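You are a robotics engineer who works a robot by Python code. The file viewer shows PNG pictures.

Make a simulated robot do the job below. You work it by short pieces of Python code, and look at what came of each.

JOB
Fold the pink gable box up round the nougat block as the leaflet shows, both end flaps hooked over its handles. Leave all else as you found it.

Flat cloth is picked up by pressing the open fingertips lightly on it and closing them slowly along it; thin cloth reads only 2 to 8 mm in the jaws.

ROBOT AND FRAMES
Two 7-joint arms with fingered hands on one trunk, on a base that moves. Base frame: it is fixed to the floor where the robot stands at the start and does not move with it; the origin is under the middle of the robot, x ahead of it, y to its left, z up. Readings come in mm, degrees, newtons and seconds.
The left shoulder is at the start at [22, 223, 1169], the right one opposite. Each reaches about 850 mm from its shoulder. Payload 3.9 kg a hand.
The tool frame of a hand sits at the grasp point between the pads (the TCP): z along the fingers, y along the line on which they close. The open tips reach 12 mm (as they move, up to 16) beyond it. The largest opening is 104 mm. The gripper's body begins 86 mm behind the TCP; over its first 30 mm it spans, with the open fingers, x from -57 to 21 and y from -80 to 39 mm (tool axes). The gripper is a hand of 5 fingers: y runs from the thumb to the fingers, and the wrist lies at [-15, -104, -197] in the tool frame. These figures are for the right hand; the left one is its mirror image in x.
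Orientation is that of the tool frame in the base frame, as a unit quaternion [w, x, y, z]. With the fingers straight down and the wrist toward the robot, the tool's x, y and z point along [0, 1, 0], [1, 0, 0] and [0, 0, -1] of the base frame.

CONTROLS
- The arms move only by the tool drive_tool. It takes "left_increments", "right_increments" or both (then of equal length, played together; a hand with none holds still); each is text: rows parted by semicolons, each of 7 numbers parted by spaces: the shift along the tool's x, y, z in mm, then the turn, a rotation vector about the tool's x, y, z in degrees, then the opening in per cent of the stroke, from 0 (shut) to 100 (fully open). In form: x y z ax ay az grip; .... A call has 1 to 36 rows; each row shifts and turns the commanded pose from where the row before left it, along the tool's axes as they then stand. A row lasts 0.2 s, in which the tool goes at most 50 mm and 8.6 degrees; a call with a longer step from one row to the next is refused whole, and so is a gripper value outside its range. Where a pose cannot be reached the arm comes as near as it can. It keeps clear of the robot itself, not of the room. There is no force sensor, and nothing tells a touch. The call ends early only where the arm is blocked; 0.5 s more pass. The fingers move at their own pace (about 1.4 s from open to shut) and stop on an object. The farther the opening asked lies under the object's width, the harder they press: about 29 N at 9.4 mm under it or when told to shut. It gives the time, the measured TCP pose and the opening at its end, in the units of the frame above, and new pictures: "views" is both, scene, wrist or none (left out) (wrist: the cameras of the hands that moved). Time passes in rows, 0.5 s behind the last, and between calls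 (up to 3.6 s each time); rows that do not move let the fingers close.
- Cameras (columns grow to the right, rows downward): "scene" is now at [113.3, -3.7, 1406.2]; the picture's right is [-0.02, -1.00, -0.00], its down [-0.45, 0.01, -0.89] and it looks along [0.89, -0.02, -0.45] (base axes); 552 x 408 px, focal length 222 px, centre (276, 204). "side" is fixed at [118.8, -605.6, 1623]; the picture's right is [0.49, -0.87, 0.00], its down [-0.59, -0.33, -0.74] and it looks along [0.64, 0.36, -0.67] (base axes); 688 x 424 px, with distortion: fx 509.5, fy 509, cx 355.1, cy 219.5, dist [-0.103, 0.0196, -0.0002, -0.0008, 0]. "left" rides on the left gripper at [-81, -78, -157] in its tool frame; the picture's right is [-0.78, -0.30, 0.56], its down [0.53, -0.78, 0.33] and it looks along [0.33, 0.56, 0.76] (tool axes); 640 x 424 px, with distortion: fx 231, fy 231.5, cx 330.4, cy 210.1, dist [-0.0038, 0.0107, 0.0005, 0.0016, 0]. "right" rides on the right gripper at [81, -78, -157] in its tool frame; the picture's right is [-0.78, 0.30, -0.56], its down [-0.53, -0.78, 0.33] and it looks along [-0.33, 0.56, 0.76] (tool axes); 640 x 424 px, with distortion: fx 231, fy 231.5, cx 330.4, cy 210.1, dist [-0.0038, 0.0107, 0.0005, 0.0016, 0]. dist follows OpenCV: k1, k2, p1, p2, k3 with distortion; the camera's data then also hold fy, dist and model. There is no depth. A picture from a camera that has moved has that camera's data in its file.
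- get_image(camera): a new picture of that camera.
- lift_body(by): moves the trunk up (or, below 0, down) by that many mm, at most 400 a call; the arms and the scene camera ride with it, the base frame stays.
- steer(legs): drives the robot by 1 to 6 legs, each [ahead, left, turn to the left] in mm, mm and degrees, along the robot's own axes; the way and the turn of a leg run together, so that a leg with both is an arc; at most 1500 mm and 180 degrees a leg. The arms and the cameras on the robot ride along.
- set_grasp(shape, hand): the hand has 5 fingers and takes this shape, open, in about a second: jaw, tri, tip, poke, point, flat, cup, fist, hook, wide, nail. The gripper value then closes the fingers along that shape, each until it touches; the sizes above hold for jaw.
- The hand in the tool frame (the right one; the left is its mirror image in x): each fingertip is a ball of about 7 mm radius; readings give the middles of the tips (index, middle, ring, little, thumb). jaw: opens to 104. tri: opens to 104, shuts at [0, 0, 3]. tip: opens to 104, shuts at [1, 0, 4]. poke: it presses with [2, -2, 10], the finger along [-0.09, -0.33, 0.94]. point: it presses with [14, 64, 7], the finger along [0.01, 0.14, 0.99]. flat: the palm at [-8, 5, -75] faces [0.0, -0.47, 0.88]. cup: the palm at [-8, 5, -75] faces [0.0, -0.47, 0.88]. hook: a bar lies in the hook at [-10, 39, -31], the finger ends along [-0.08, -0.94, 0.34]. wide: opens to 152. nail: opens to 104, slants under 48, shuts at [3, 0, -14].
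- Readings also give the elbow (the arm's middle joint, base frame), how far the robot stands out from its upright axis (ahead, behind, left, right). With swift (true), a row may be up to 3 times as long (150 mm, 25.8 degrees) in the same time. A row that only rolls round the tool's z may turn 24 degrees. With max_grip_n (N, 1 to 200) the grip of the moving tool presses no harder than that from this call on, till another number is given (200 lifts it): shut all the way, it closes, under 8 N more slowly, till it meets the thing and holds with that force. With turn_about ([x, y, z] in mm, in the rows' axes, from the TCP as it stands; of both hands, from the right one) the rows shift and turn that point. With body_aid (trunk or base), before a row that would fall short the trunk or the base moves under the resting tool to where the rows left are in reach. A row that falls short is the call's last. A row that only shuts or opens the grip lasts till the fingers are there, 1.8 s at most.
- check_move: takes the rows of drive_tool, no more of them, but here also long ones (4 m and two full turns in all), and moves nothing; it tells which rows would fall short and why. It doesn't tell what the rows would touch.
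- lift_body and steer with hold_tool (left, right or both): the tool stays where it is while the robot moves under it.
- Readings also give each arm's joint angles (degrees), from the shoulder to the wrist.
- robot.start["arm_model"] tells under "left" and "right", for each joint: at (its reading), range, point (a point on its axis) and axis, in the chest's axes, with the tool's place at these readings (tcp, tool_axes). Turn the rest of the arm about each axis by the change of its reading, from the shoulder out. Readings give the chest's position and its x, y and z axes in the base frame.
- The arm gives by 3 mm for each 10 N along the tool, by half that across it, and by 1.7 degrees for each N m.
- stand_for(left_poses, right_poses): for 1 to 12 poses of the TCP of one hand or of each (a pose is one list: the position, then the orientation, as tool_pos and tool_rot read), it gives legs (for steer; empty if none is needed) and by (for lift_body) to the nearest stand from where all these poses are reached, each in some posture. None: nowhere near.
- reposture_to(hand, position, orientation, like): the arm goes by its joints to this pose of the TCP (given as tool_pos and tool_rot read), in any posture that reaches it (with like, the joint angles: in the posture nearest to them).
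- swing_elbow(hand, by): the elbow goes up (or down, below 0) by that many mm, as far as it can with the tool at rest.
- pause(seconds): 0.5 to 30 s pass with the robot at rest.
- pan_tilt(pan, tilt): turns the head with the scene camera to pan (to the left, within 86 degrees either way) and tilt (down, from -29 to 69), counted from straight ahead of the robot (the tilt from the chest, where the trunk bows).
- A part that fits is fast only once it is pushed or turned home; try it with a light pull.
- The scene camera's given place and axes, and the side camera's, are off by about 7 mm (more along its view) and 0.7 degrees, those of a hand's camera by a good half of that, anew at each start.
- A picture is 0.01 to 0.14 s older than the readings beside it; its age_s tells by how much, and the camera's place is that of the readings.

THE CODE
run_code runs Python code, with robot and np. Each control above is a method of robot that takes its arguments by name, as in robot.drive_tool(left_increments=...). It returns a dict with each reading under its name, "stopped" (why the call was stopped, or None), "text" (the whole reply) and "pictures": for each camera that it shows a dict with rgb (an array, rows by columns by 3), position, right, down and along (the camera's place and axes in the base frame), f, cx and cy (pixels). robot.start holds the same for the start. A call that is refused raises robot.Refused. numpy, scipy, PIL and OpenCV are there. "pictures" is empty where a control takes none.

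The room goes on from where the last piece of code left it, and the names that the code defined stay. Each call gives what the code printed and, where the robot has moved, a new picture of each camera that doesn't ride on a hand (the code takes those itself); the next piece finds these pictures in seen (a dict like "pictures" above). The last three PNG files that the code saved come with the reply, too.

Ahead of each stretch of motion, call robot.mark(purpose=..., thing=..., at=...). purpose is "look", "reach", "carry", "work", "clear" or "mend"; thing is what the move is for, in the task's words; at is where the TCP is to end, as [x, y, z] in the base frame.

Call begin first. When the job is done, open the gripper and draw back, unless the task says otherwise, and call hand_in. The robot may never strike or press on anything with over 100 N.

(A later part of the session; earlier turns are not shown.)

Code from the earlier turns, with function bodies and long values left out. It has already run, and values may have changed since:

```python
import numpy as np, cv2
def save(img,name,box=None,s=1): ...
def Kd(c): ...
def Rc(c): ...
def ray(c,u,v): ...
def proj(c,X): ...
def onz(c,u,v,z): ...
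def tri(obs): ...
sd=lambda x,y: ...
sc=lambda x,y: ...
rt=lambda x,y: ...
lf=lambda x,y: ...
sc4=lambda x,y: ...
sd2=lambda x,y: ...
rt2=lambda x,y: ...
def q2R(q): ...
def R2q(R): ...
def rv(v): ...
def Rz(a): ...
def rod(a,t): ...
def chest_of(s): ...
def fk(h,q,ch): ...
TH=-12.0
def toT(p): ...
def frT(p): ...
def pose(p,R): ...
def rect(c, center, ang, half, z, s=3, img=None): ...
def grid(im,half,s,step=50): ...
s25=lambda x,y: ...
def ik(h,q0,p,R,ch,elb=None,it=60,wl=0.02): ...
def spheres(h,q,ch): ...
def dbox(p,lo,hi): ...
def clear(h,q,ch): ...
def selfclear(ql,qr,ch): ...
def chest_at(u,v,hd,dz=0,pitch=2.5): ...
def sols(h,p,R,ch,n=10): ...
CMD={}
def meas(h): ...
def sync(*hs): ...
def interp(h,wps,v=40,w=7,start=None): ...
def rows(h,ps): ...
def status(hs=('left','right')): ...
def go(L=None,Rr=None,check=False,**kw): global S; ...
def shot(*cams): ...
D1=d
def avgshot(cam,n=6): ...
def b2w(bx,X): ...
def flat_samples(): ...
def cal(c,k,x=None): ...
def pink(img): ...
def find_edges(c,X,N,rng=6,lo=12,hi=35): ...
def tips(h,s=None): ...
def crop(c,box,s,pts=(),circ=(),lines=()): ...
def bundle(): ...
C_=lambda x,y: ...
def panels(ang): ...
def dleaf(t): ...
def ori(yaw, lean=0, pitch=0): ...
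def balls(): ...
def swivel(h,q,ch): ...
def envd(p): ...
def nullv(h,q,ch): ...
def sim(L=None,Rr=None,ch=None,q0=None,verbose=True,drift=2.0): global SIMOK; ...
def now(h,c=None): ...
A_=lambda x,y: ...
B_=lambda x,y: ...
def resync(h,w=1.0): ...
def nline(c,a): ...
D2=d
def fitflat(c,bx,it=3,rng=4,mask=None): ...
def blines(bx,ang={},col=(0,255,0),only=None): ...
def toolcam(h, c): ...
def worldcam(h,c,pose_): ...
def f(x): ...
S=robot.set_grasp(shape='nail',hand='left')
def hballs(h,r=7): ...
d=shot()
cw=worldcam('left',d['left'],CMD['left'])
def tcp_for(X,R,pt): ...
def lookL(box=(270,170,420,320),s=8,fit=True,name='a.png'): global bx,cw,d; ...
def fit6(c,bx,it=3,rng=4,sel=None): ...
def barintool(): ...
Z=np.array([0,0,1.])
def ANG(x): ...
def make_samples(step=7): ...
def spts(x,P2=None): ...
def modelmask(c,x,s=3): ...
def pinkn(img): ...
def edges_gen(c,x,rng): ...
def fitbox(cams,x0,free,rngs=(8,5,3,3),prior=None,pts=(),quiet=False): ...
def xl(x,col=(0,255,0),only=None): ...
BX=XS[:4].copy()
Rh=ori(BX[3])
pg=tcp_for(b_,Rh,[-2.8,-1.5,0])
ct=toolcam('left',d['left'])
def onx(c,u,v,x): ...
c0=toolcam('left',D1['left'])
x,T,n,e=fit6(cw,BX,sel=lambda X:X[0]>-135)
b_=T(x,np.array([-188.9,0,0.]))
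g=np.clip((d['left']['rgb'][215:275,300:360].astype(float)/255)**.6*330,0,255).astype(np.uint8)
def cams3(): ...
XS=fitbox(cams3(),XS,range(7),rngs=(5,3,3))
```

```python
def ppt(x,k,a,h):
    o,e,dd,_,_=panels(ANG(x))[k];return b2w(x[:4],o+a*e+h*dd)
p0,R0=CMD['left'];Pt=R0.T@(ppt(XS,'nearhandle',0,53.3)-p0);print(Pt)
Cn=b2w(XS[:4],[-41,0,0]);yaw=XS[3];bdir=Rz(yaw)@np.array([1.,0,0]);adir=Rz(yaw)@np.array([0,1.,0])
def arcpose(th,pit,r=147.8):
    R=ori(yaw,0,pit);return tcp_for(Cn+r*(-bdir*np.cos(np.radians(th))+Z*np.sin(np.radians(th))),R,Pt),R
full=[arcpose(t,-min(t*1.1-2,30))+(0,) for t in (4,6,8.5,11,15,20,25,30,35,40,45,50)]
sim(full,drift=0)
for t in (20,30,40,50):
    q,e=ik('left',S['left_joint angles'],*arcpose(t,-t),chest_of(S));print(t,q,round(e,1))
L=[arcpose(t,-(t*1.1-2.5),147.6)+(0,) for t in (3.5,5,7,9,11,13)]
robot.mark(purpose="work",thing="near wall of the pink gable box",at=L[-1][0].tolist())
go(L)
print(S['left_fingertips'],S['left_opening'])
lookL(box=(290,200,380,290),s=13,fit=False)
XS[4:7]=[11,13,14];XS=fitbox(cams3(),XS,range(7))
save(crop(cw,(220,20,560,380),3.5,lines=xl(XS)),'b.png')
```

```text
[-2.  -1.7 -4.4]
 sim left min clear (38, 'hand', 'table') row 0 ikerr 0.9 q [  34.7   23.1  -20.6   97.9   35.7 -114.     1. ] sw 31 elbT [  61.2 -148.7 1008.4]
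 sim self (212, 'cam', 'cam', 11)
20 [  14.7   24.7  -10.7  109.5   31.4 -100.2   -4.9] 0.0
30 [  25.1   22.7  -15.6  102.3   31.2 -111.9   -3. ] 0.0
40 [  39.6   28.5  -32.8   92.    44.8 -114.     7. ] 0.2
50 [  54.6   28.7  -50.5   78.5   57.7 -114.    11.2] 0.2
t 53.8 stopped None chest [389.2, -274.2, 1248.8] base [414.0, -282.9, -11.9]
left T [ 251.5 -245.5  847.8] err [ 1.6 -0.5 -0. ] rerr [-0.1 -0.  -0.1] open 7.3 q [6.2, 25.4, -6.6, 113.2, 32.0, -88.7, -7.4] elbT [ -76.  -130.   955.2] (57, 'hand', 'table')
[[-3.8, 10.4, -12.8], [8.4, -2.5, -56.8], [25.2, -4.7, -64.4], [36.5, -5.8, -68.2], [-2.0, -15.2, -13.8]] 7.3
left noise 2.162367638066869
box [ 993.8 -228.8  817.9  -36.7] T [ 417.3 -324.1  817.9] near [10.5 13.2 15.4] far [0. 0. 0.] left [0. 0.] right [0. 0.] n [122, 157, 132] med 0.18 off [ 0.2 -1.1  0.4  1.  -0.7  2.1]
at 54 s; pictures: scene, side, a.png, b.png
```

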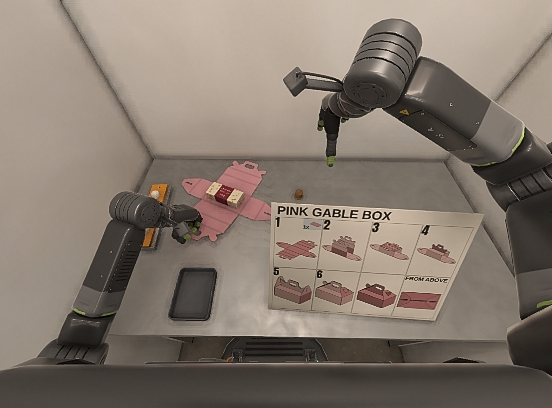

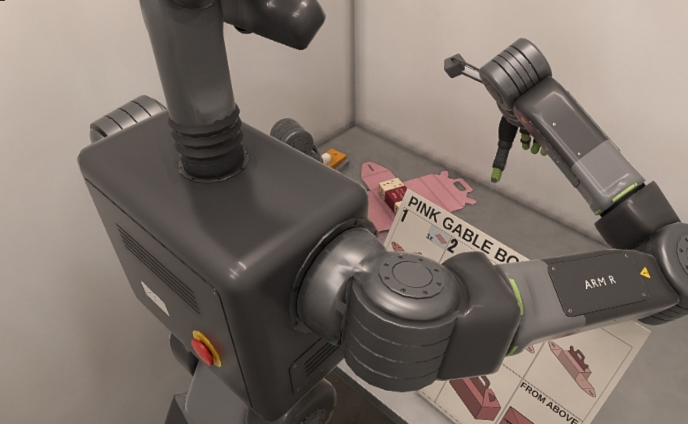

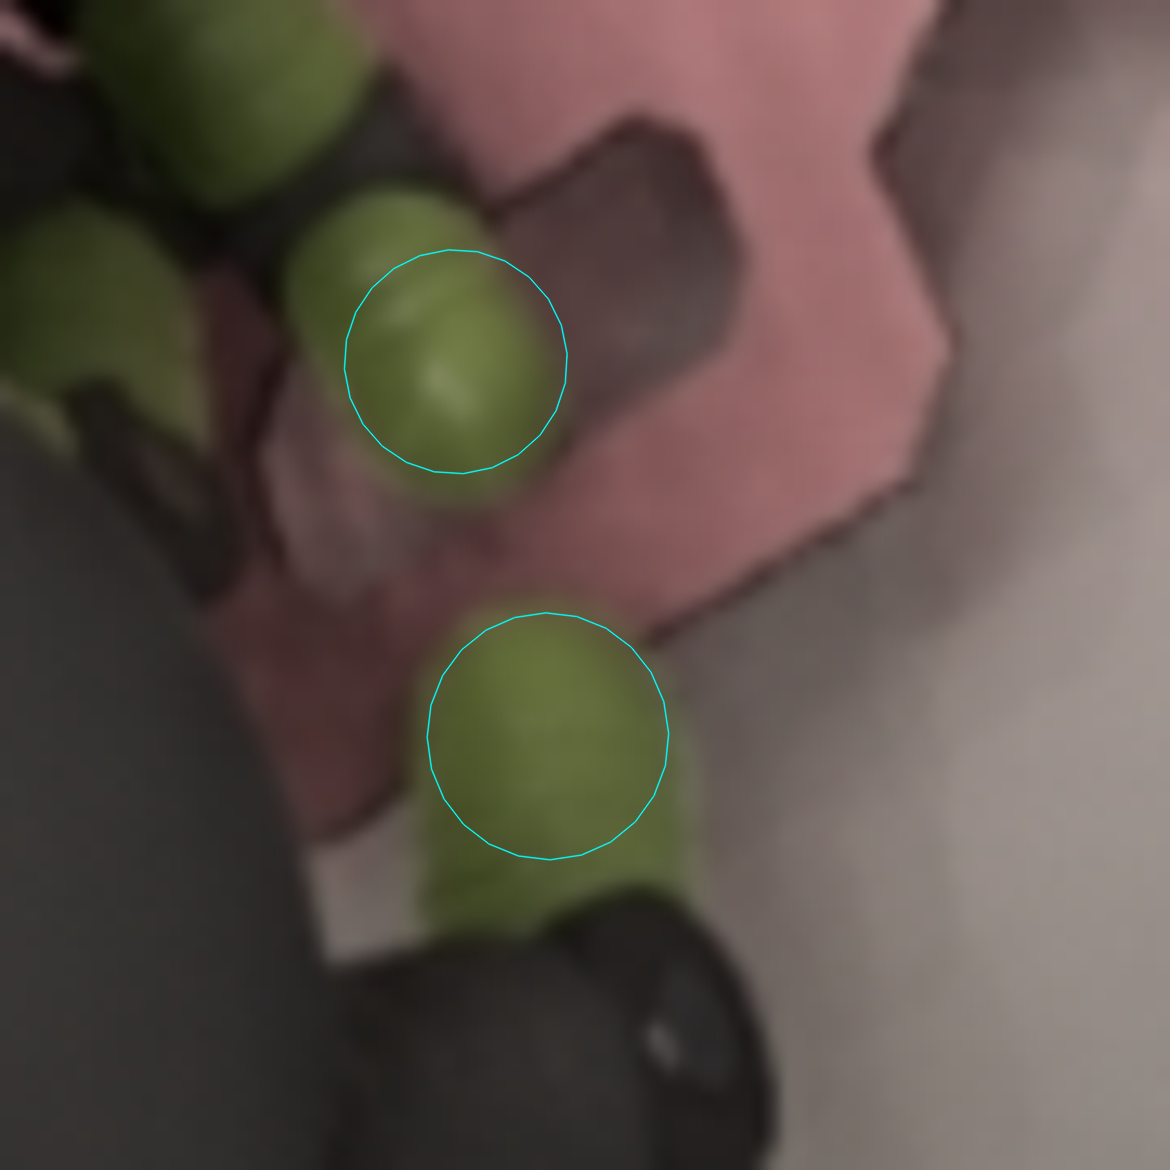

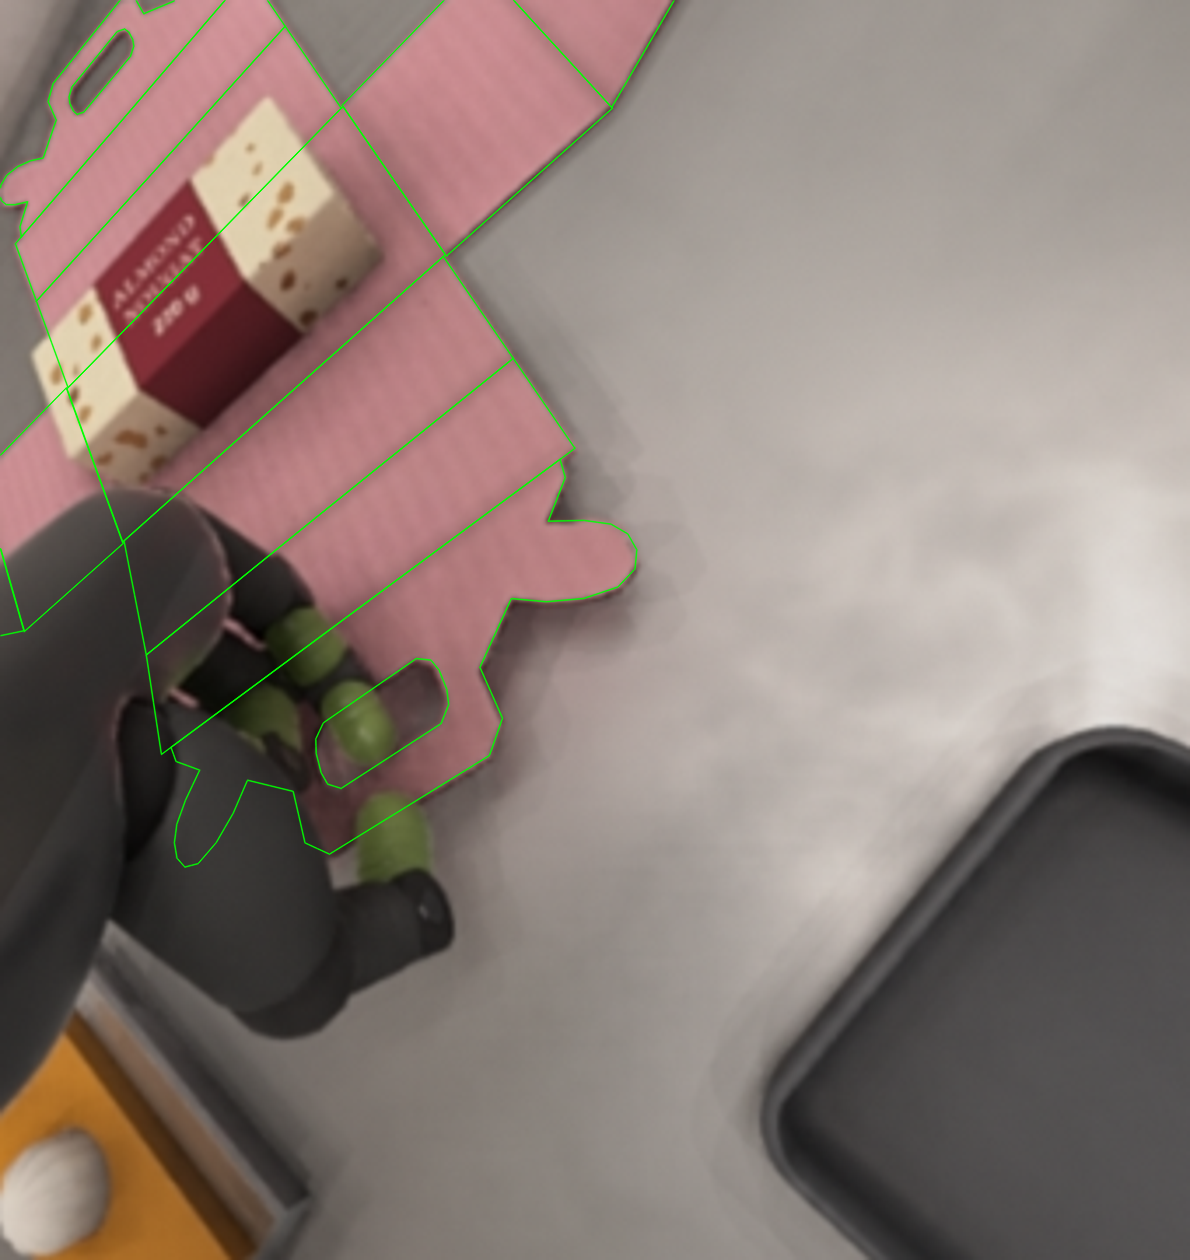

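```python
def topview(c,name,z=819): save(grid(rect(c,frT([350,-300,0]),TH,(260,260),z,2.4),(260,260),2.4),name)
topview(cal(D2['left'],'left'),'a.png');topview(cal(D1['right'],'right'),'b.png')
```

```text
at 54 s; pictures: a.png, b.png
```

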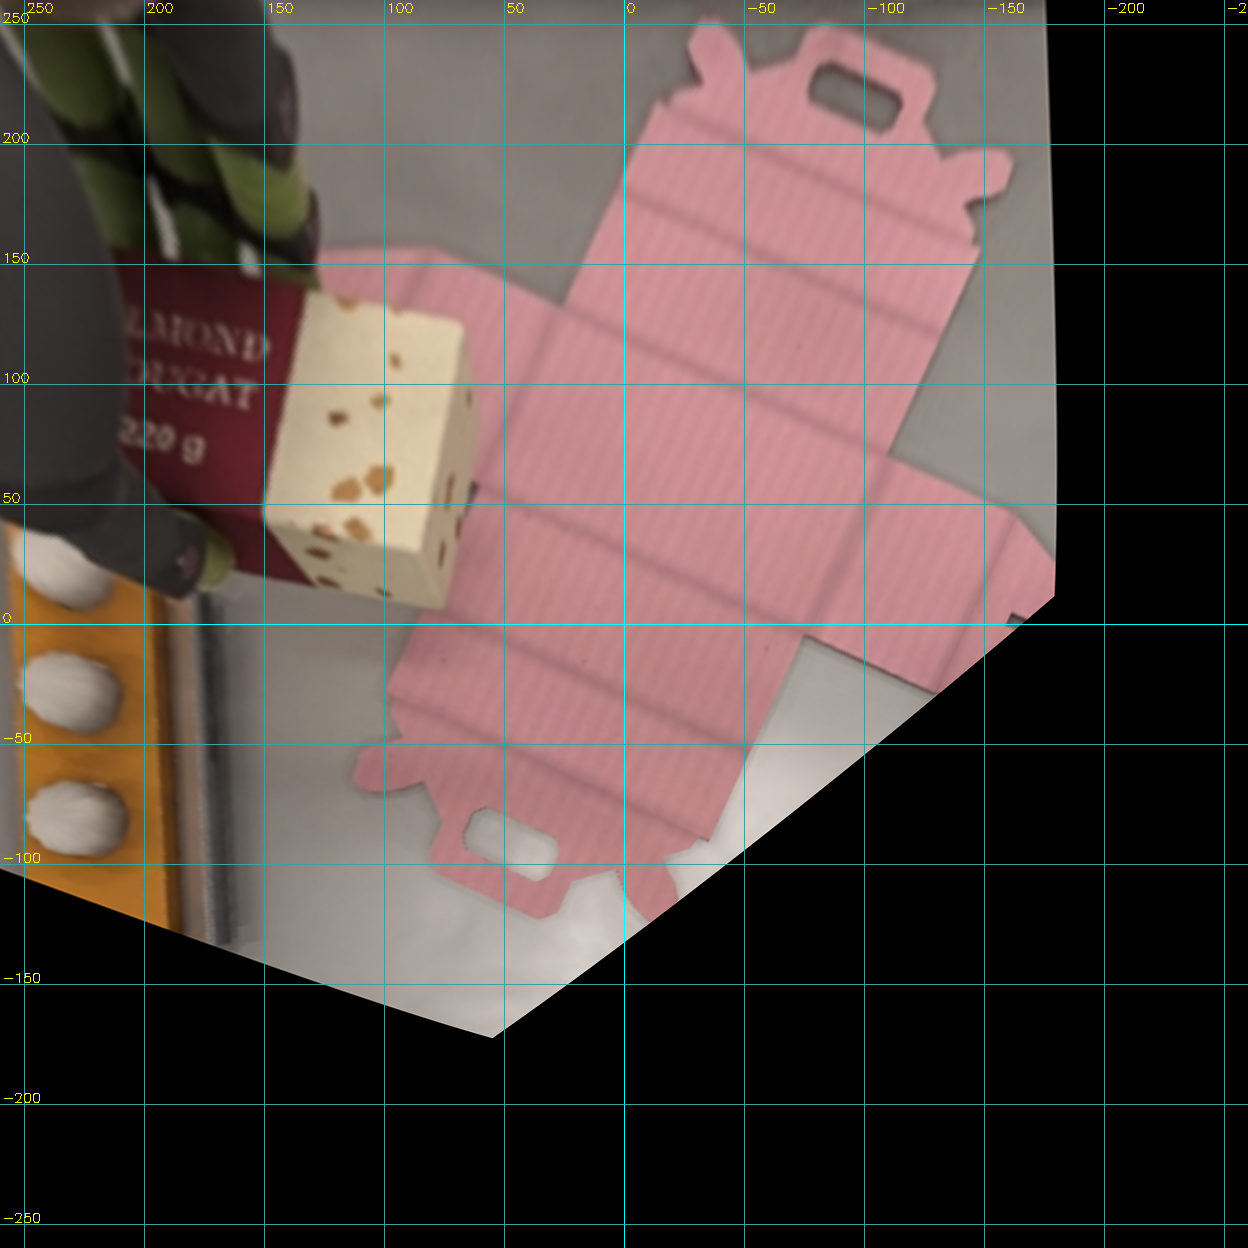

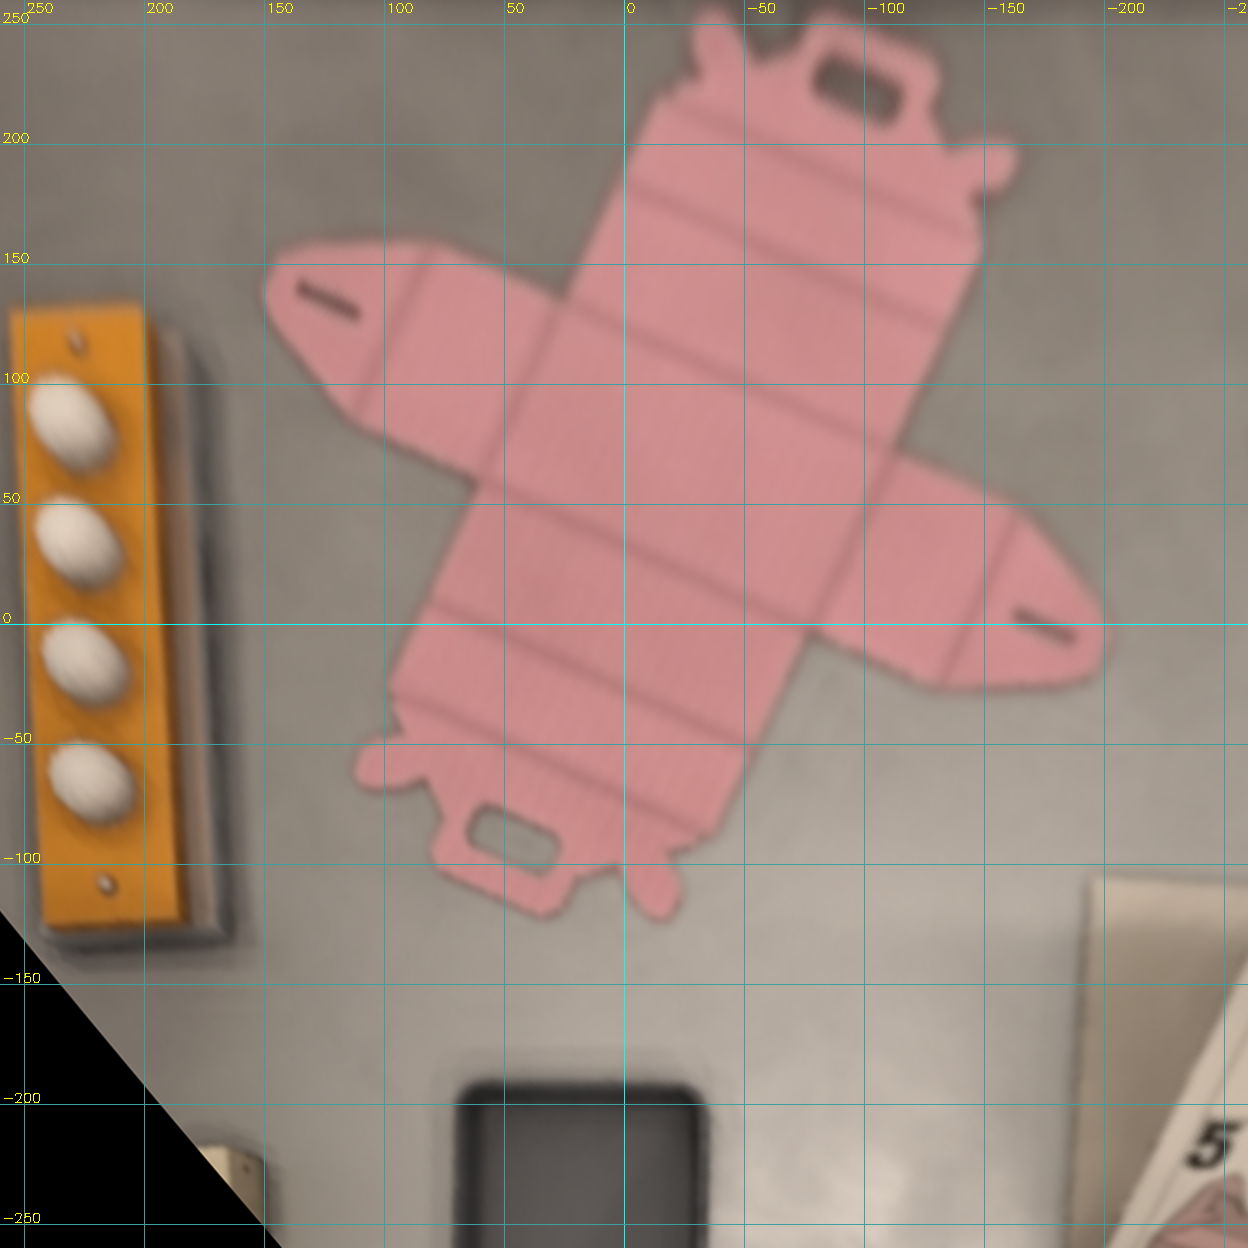

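```python
C0=b2w([Cn[0],Cn[1],Cn[2],yaw],[41,0,0])
def towpose(ctr,yw,th,pit,r=147.6):
    R=ori(yw,0,pit);bd=Rz(yw)@np.array([1.,0,0])
    return tcp_for(np.array(ctr)-bd*(41+r*np.cos(np.radians(th)))+Z*r*np.sin(np.radians(th)),R,Pt),R,0
ths=[15,17,19,21,22,22,22,22,22,22,22];yws=[-36.5,-35.5,-33.5,-30.5,-27,-23,-19,-15,-11.5,-9,-7.5]
L=[towpose(C0+Rz(TH)@np.array([-5,-3,0])*max(0,(y+30)/22.5),y,t,-(t*1.1-2.5)) for t,y in zip(ths,yws)]
sim(L,drift=0.5);assert SIMOK>15
robot.mark(purpose="carry",thing="pink gable box",at=L[-1][0].tolist())
go(L);print(S['left_fingertips'],S['left_opening'])
lookL(box=(290,200,380,290),s=13,fit=False)
XS[:2]=(C0+Rz(TH)@np.array([-5,-3,0]))[:2];XS[3]=-8;XS[4:7]=[19,22,25];XS=fitbox(cams3(),XS,range(7),rngs=(12,8,5,3,3))
save(crop(cw,(220,0,560,380),3.3,lines=xl(XS)),'b.png')
save(crop(cal(d['scene'],'scene'),(130,130,300,290),7,lines=xl(XS)),'c.png')
```

```text
sim left min clear (53, 'cam', 'leaf') row 10 ikerr 0 q [  15.6   14.4  -22.2  114.9   12.9 -109.5   31.4] sw 21 elbT [ -23.2 -196.3  945.8]
 sim self (202, 'wrist', 'cam', 10)
t 56.3 stopped None chest [389.1, -274.7, 1248.6] base [414.0, -282.9, -11.9]
left T [ 235.4 -338.8  868.9] err [ 2.   0.4 -1. ] rerr [-0.1 -0.  -0.2] open 7.2 q [14.9, 12.8, -20.4, 114.9, 11.4, -109.8, 29.1] elbT [ -27.  -206.5  943.4] (54, 'cam', 'leaf')
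[[-3.8, 10.4, -12.8], [8.4, -2.5, -56.8], [25.2, -4.7, -64.4], [36.5, -5.8, -68.2], [-1.0, -15.0, -14.2]] 7.2
left noise 1.091175887938537
box [ 983.7 -251.9  819.5  -14.6] T [ 412.2 -348.8  819.5] near [19.8 19.4 23.7] far [0. 0. 0.] left [0. 0.] right [0. 0.] n [86, 119, 91] med 0.2 off [ 2.1 -1.6  0.2  2.3 -0.8  1.6]
at 56 s; pictures: scene, side, a.png, b.png, c.png
```

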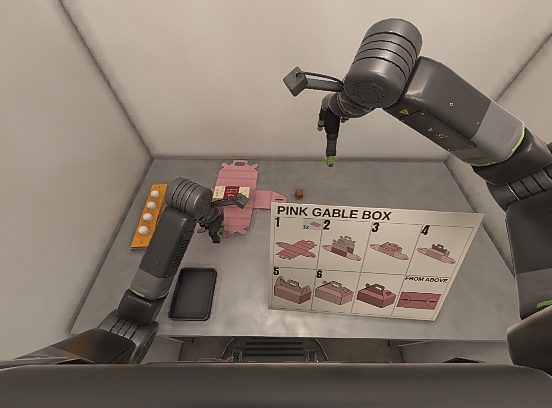

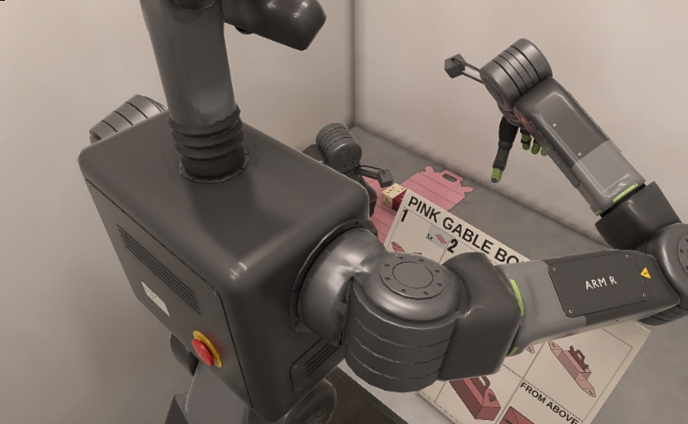

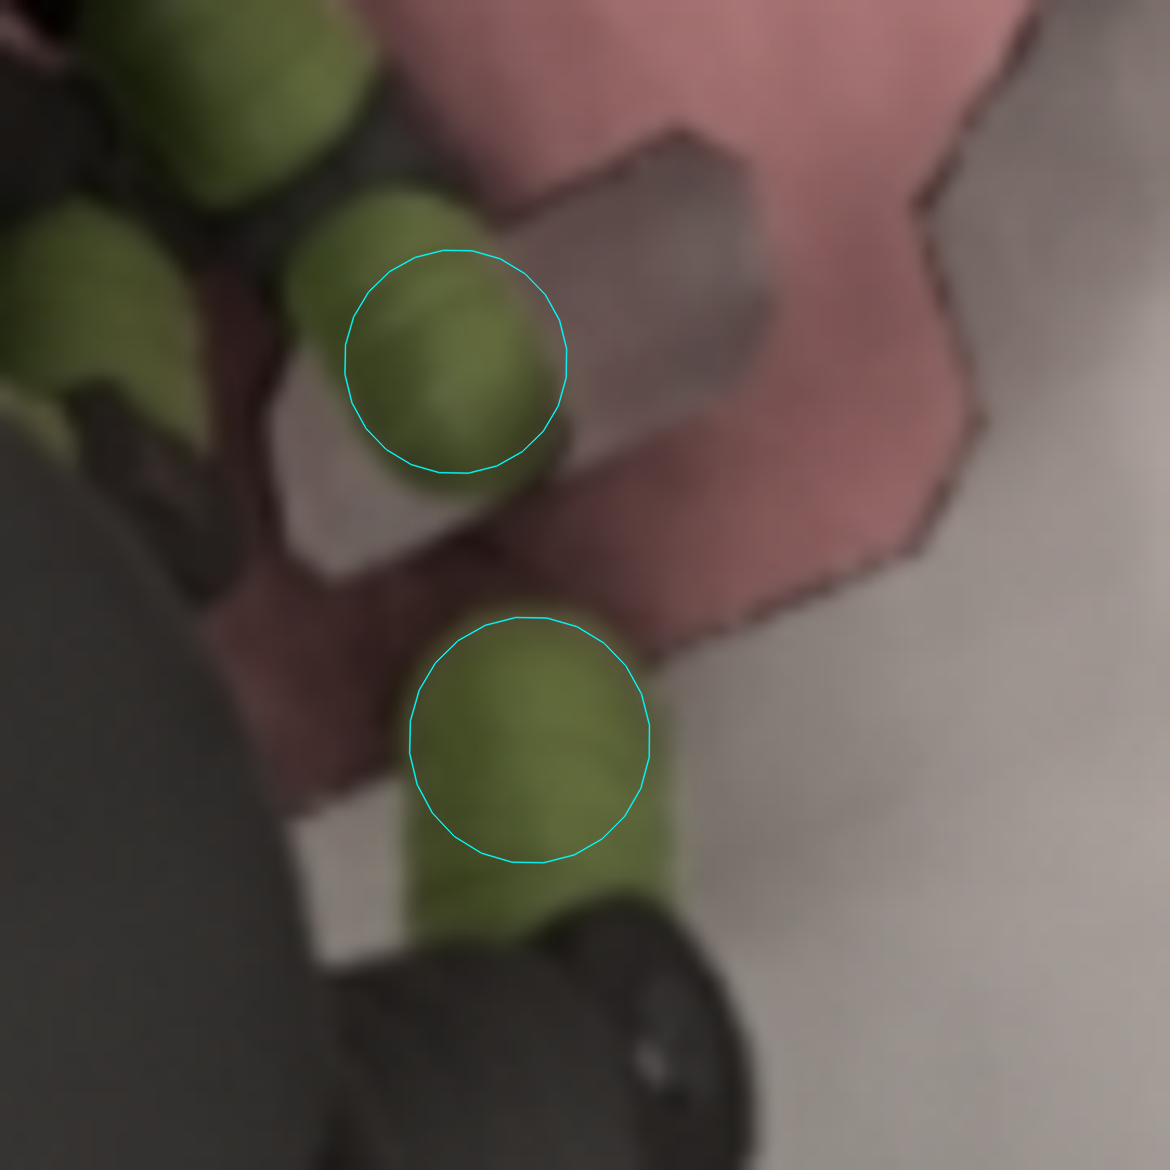

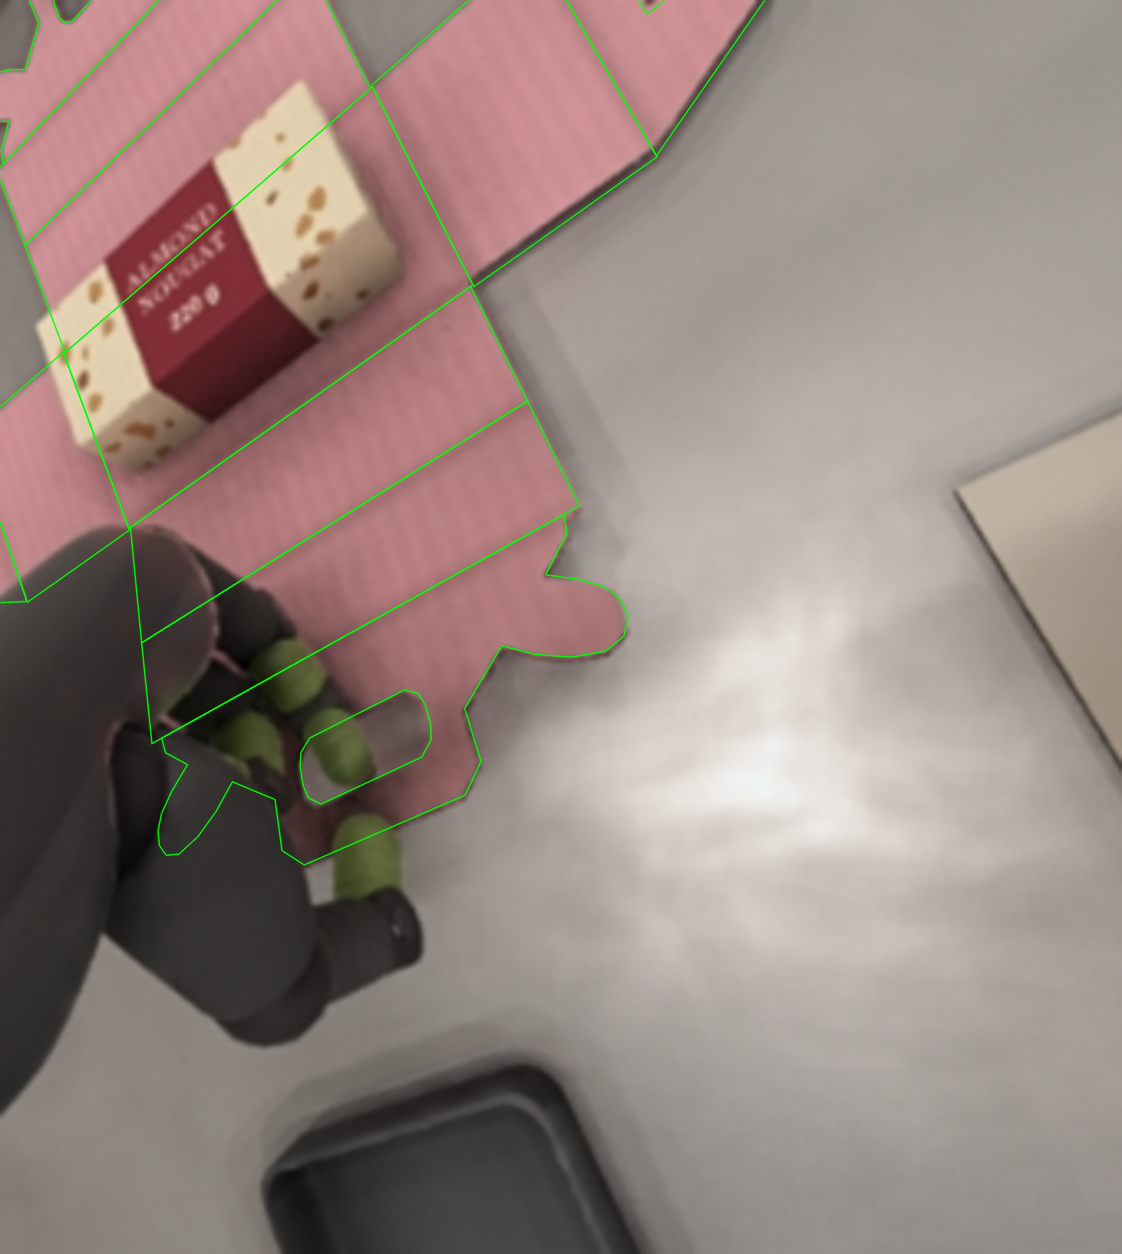

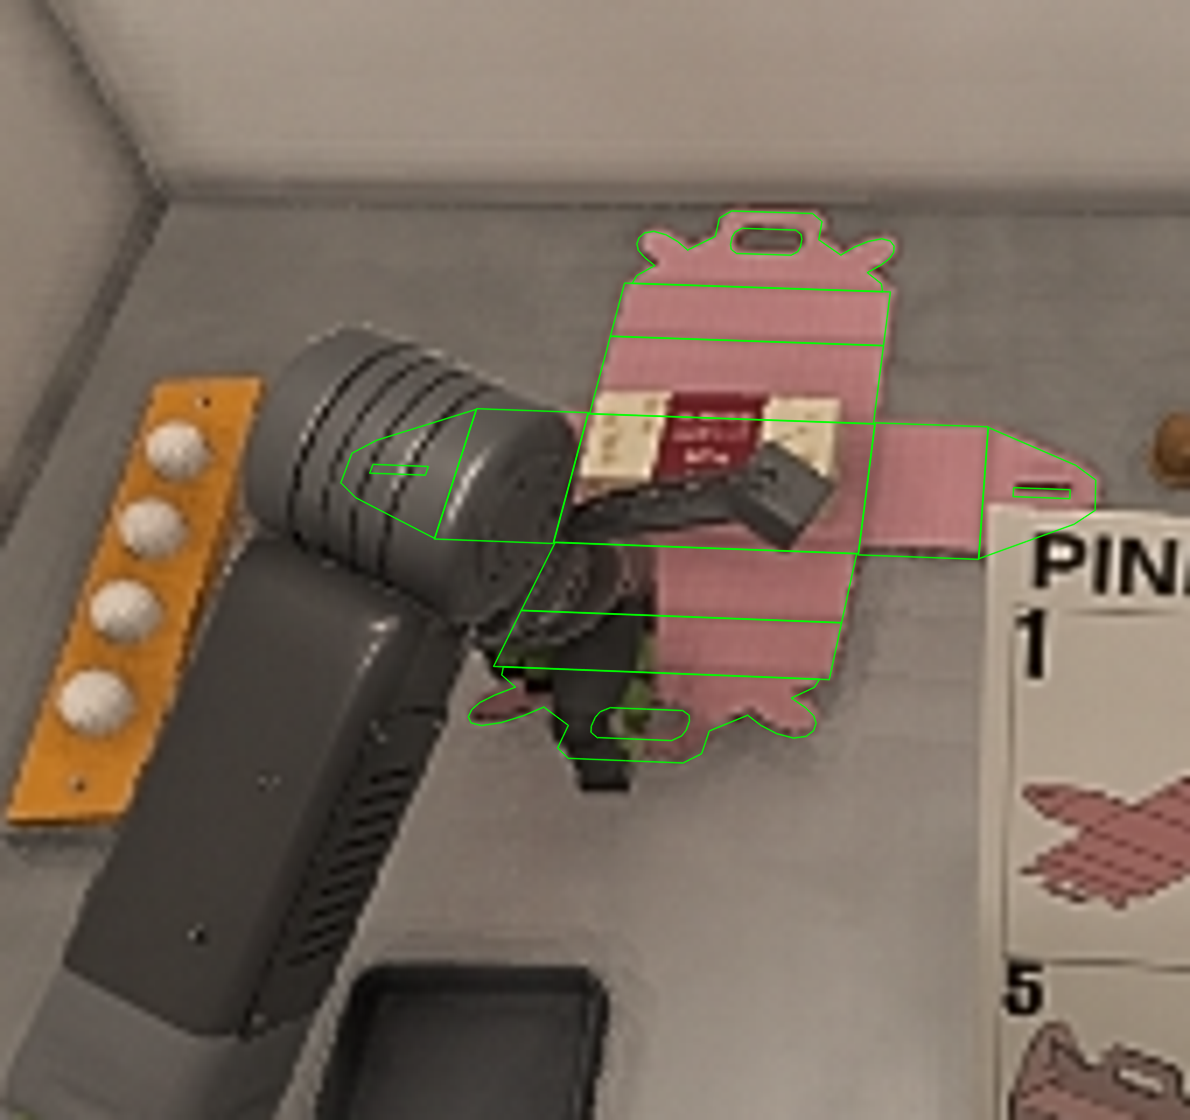

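```python
p0,R0=CMD['left'];Pt=R0.T@(ppt(XS,'nearhandle',0,53.3)-p0);print(Pt)
C0=XS[:3].copy();yaw=XS[3];bdir=Rz(yaw)@np.array([1.,0,0]);adir=Rz(yaw)@np.array([0,1.,0])
hb=ppt(XS,'nearhandle',0,53.3);print(toT(hb))
L=[]
for s,y,dz,pit in [(3,-9,-1,-21.3),(10,-11,-3,-20.5),(22,-13,-5,-20),(36,-14.3,-6,-19.5),(50,-14.6,-6,-19.3),(64,-14.6,-6,-19.3),(76,-14.6,-6,-19.3),(84,-14.6,-6,-19.3),(87,-14.6,-6,-19.3)]:
    R=ori(y,0,pit);L.append((tcp_for(hb-s*bdir+dz*Z,R,Pt),R,0))
sim(L,drift=0.5);go(L,check=True);assert SIMOK>15
robot.mark(purpose="carry",thing="pink gable box",at=L[-1][0].tolist())
go(L);print(S['left_fingertips'],S['left_opening'])
lookL(box=(290,200,380,290),s=13,fit=False)
XS[:2]=(C0-85*bdir)[:2];XS[4:7]=[17,18,21];XS=fitbox(cams3(),XS,range(7),rngs=(12,8,5,3,3))
save(crop(cw,(220,0,560,380),3.3,lines=xl(XS)),'b.png')
```

```text
[-1.2 -1.1 -2.6]
[ 233.5 -340.8  872.7]
 sim left min clear (45, 'hand', 'tray') row 8 ikerr 0 q [   2.1   22.2  -25.2  131.8   13.5 -106.7   32.5] sw 25 elbT [ -97.3 -154.7  942.9]
 sim self (204, 'wrist', 'cam', 0)
every row is in reach
left fingertips at the last pose, as now bent (base frame): [[740.0, -190.0, 873.0], [745.0, -180.0, 919.0], [750.0, -164.0, 926.0], [754.0, -152.0, 931.0], [718.0, -182.0, 882.0]]
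t 58.5 stopped None chest [388.4, -273.8, 1249.5] base [414.0, -282.9, -11.9]
left T [ 148.  -336.7  863.2] err [ 1.  -1.2 -0.7] rerr [-0.  -0.   0.3] open 7.2 q [0.3, 18.2, -22.2, 131.7, 10.4, -107.7, 28.0] elbT [-108.7 -174.6  936.6] (46, 'hand', 'tray')
[[-3.8, 10.4, -12.8], [8.4, -2.5, -56.8], [25.2, -4.7, -64.4], [36.5, -5.8, -68.2], [-3.3, -15.3, -13.7]] 7.2
left noise 1.236593088065283
box [ 903.  -230.2  818.1  -14. ] T [ 328.8 -344.4  818.1] near [14.7 18.2 22.1] far [0. 0. 0.] left [0. 0.] right [0. 0.] n [105, 130, 101] med 0.22 off [ 1.6 -1.5  0.1  1.8 -0.7  2. ]
at 58 s; pictures: scene, side, a.png, b.png
```

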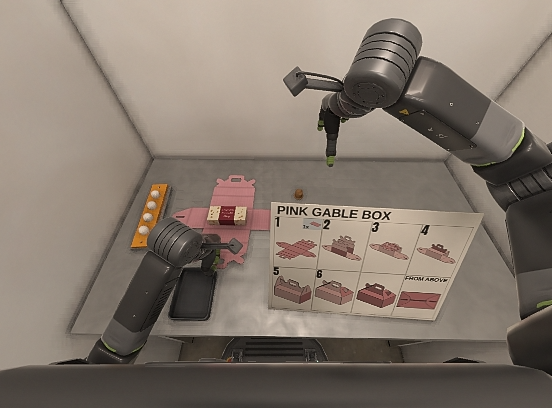

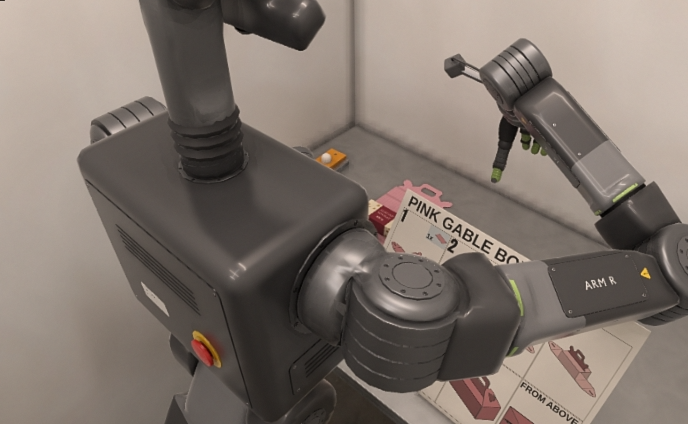

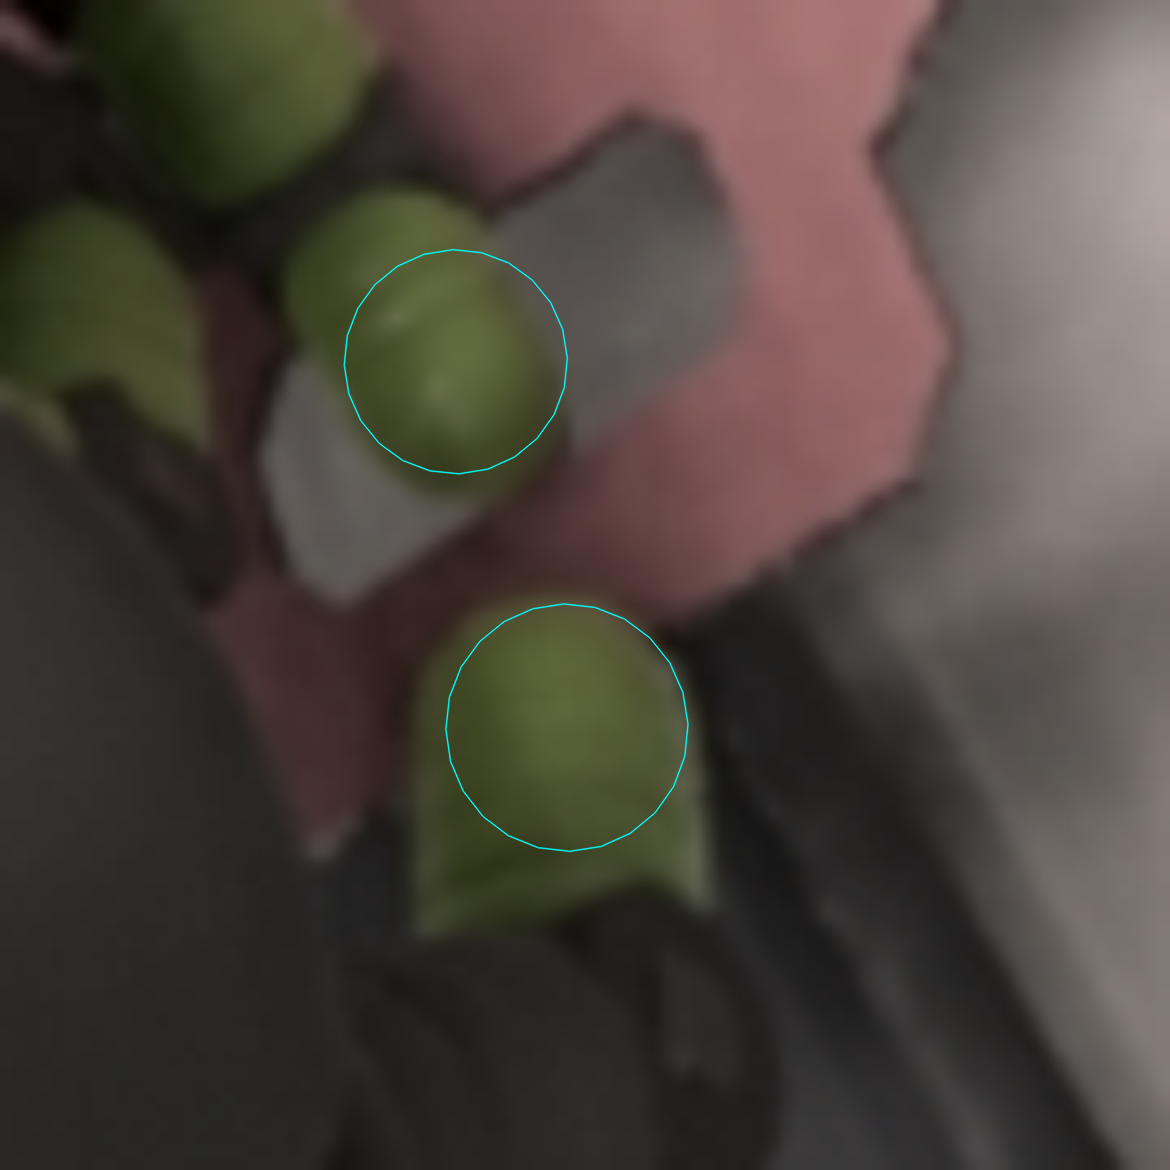

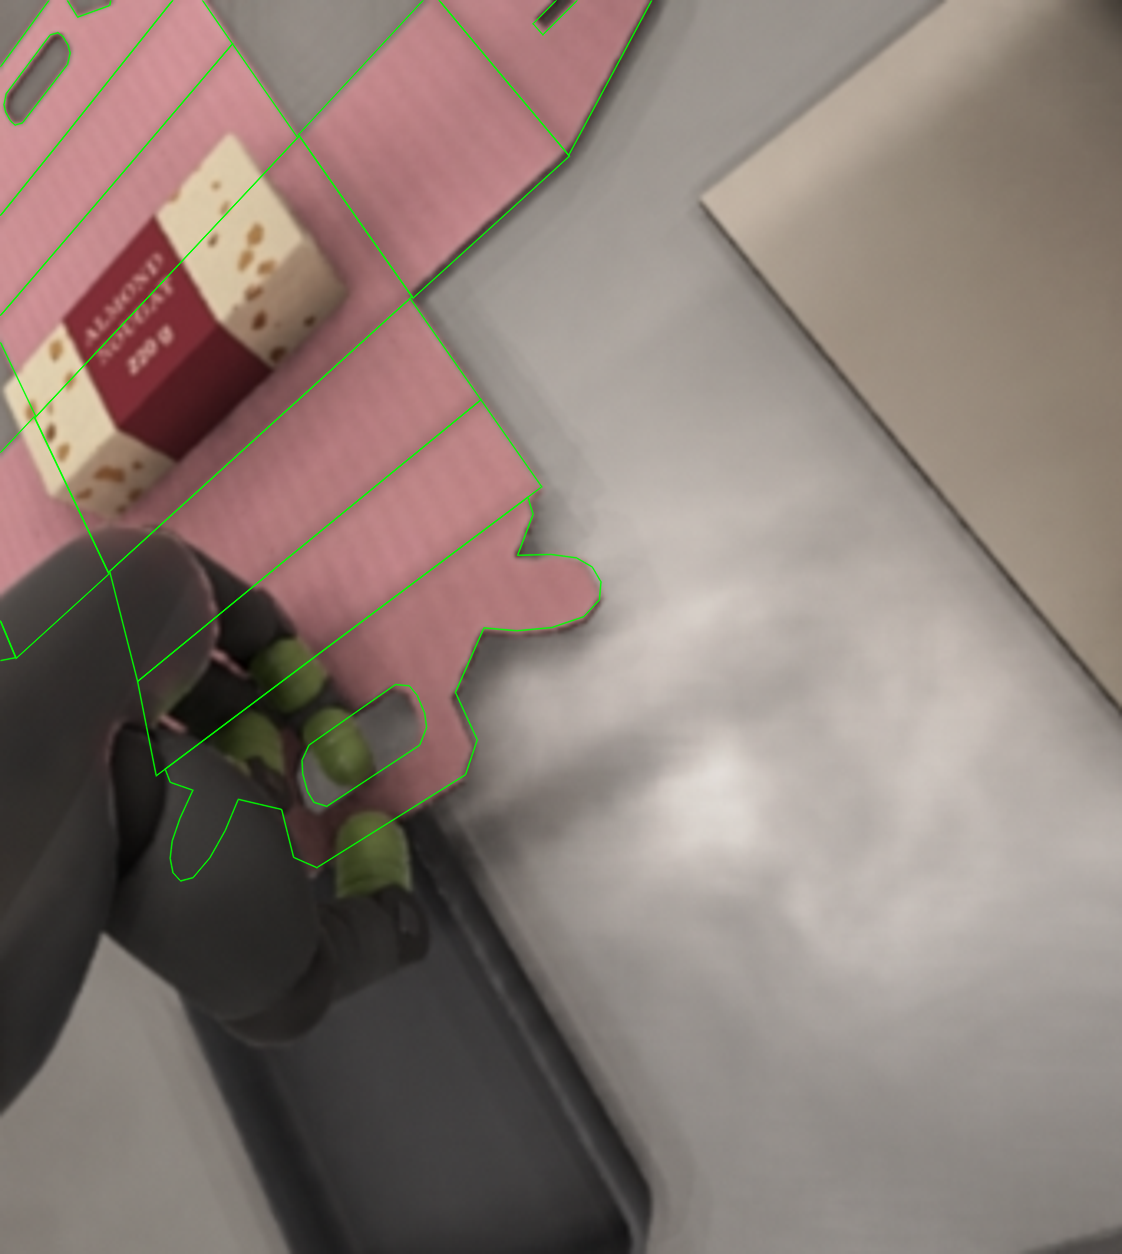

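```python
p0,R0=CMD['left'];Pt=R0.T@(ppt(XS,'nearhandle',0,53.3)-p0);print(Pt)
C0=XS[:3].copy();yaw=XS[3];bdir=Rz(yaw)@np.array([1.,0,0]);adir=Rz(yaw)@np.array([0,1.,0])
ch=chest_of(S)
for t,pit in [(25,-25),(30,-28),(35,-30),(40,-30),(45,-30),(40,-38),(50,-45)]:
    p,R,_=towpose(C0,yaw,t,pit);q,e=ik('left',S['left_joint angles'],p,R,ch,None,200);print(t,pit,q,round(e,1),round(swivel('left',q,ch)),clear('left',q,ch))
    go(interp('left',[(p,R,0)],v=15,w=3),check=True)
```

```text
[-2.2  0.7 -0.9]
25 -25 [   9.6   22.5  -26.3  128.5   21.  -114.    35.9] 0.1 28 (52, 'cam', 'leaf')
every row is in reach
left fingertips at the last pose, as now bent (base frame): [[747.0, -192.0, 887.0], [756.0, -183.0, 933.0], [762.0, -167.0, 940.0], [766.0, -155.0, 945.0], [726.0, -186.0, 899.0]]
30 -28 [  17.9   28.7  -32.7  126.3   32.  -114.    44.9] 0.1 37 (50, 'cam', 'leaf')
every row is in reach
left fingertips at the last pose, as now bent (base frame): [[753.0, -193.0, 898.0], [765.0, -185.0, 943.0], [770.0, -169.0, 950.0], [775.0, -157.0, 955.0], [732.0, -188.0, 911.0]]
35 -30 [  23.8   31.3  -36.3  124.4   38.8 -114.    49.2] 0.1 42 (48, 'cam', 'leaf')
every row is in reach
left fingertips at the last pose, as now bent (base frame): [[760.0, -195.0, 909.0], [773.0, -187.0, 953.0], [779.0, -171.0, 960.0], [783.0, -160.0, 965.0], [740.0, -190.0, 922.0]]
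40 -30 [  27.2   32.3  -37.8  123.7   41.8 -114.    50.9] 0.1 44 (48, 'cam', 'leaf')
every row is in reach
left fingertips at the last pose, as now bent (base frame): [[768.0, -197.0, 919.0], [781.0, -189.0, 964.0], [787.0, -173.0, 971.0], [791.0, -162.0, 975.0], [747.0, -192.0, 932.0]]
45 -30 [  30.4   32.8  -39.   122.6   44.2 -114.    51.9] 0.1 46 (49, 'cam', 'leaf')
every row is in reach
left fingertips at the last pose, as now bent (base frame): [[776.0, -199.0, 928.0], [789.0, -191.0, 973.0], [795.0, -175.0, 980.0], [800.0, -164.0, 985.0], [756.0, -194.0, 942.0]]
40 -38 [  33.6   33.7  -42.8  117.1   51.9 -114.    53.7] 0.1 49 (47, 'cam', 'leaf')
every row is in reach
left fingertips at the last pose, as now bent (base frame): [[769.0, -197.0, 917.0], [787.0, -191.0, 960.0], [794.0, -175.0, 966.0], [799.0, -164.0, 971.0], [750.0, -193.0, 933.0]]
50 -45 [  43.7   33.9  -48.8  108.2   63.1 -114.    54.8] 0.0 54 (47, 'upper', 'lwall')
every row is in reach
left fingertips at the last pose, as now bent (base frame): [[786.0, -202.0, 933.0], [810.0, -196.0, 974.0], [818.0, -181.0, 980.0], [824.0, -170.0, 984.0], [770.0, -198.0, 952.0]]
at 58 s; pictures: scene, side
```

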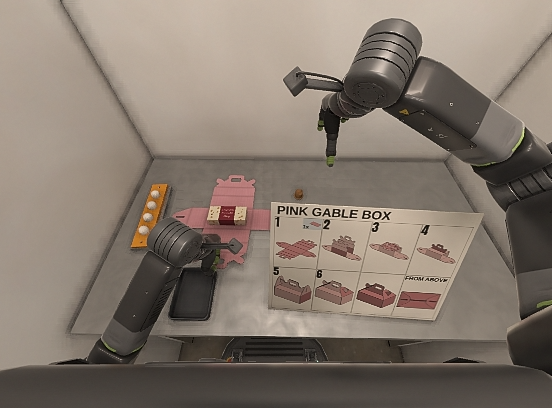

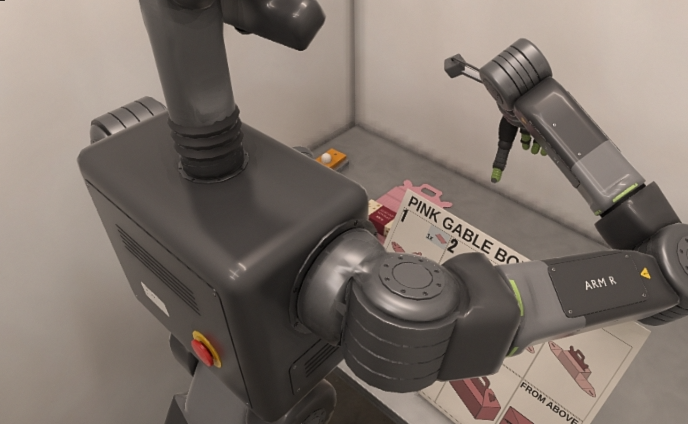

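```python
Cn=C0-41*bdir;Cn[2]=819.0
hb=p0+R0@np.array([-2,-1.7,-4.4]);rel=hb-Cn;r0=np.hypot(rel@bdir,rel[2]);th0=np.degrees(np.arctan2(rel[2],-rel@bdir));print(r0,th0,rel@adir)
Pt=np.array([-2,-1.7,-4.4])
def arcp(th,pit,r):
    R=ori(yaw-0.3,0,pit);return tcp_for(Cn+(rel@adir)*adir+r*(-bdir*np.cos(np.radians(th))+Z*np.sin(np.radians(th))),R,Pt),R,0
L=[arcp(th0+dt,pit,r0-0.5) for dt,pit in [(2,-21),(5,-23.5),(8,-25.5),(11,-27),(14,-28),(17,-29),(19.5,-30)]]
sim(L,drift=1);assert SIMOK>15
robot.mark(purpose="work",thing="near wall of the pink gable box",at=L[-1][0].tolist())
go(L);print(S['left_fingertips'],S['left_opening'],swivel('left',S['left_joint angles'],chest_of(S)))
lookL(box=(290,200,380,290),s=13,fit=False)
XS[4:7]=[37,38,35];XS=fitbox(cams3(),XS,range(7),rngs=(12,8,5,3,3))
save(crop(cw,(220,0,560,380),3.3,lines=xl(XS)),'b.png')
save(crop(cal(d['right'],'right'),(0,60,260,320),4,lines=xl(XS)),'c.png')
```

```text
149.73094672073535 19.334724513121465 0.23985123761175403
 sim left min clear (48, 'cam', 'leaf') row 6 ikerr 5.9 q [  25.7   31.7  -37.   123.9   40.4 -114.    49.7] sw 43 elbT [  10.6 -107.8  999. ]
 sim self (191, 'wrist', 'cam', 6)
t 60.3 stopped None chest [389.5, -274.8, 1248.9] base [414.0, -282.9, -11.9]
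left T [ 172.6 -336.   908. ] err [1.7 0.2 0.1] rerr [ 0.2  0.1 -0.1] open 3.5 q [24.5, 30.4, -35.0, 123.9, 39.1, -115.4, 47.8] elbT [   8.  -113.1  993.9] (49, 'cam', 'leaf')
[[-3.4, 4.5, -15.7], [7.8, -2.6, -55.2], [24.5, -7.6, -62.4], [35.4, -7.0, -68.3], [-3.0, -12.0, -16.2]] 3.5 40.9387890095371
left noise 1.0821539671197498
box [ 905.4 -231.2  821.2  -14.1] T [ 331.4 -344.8  821.2] near [ 7.3  6.6 66.6] far [0. 0. 0.] left [0. 0.] right [0. 0.] n [93, 94, 51] med 0.22 off [ 0.8 -1.5  1.8  2.9 -1.4  0.7]
at 60 s; pictures: scene, side, a.png, b.png, c.png
```

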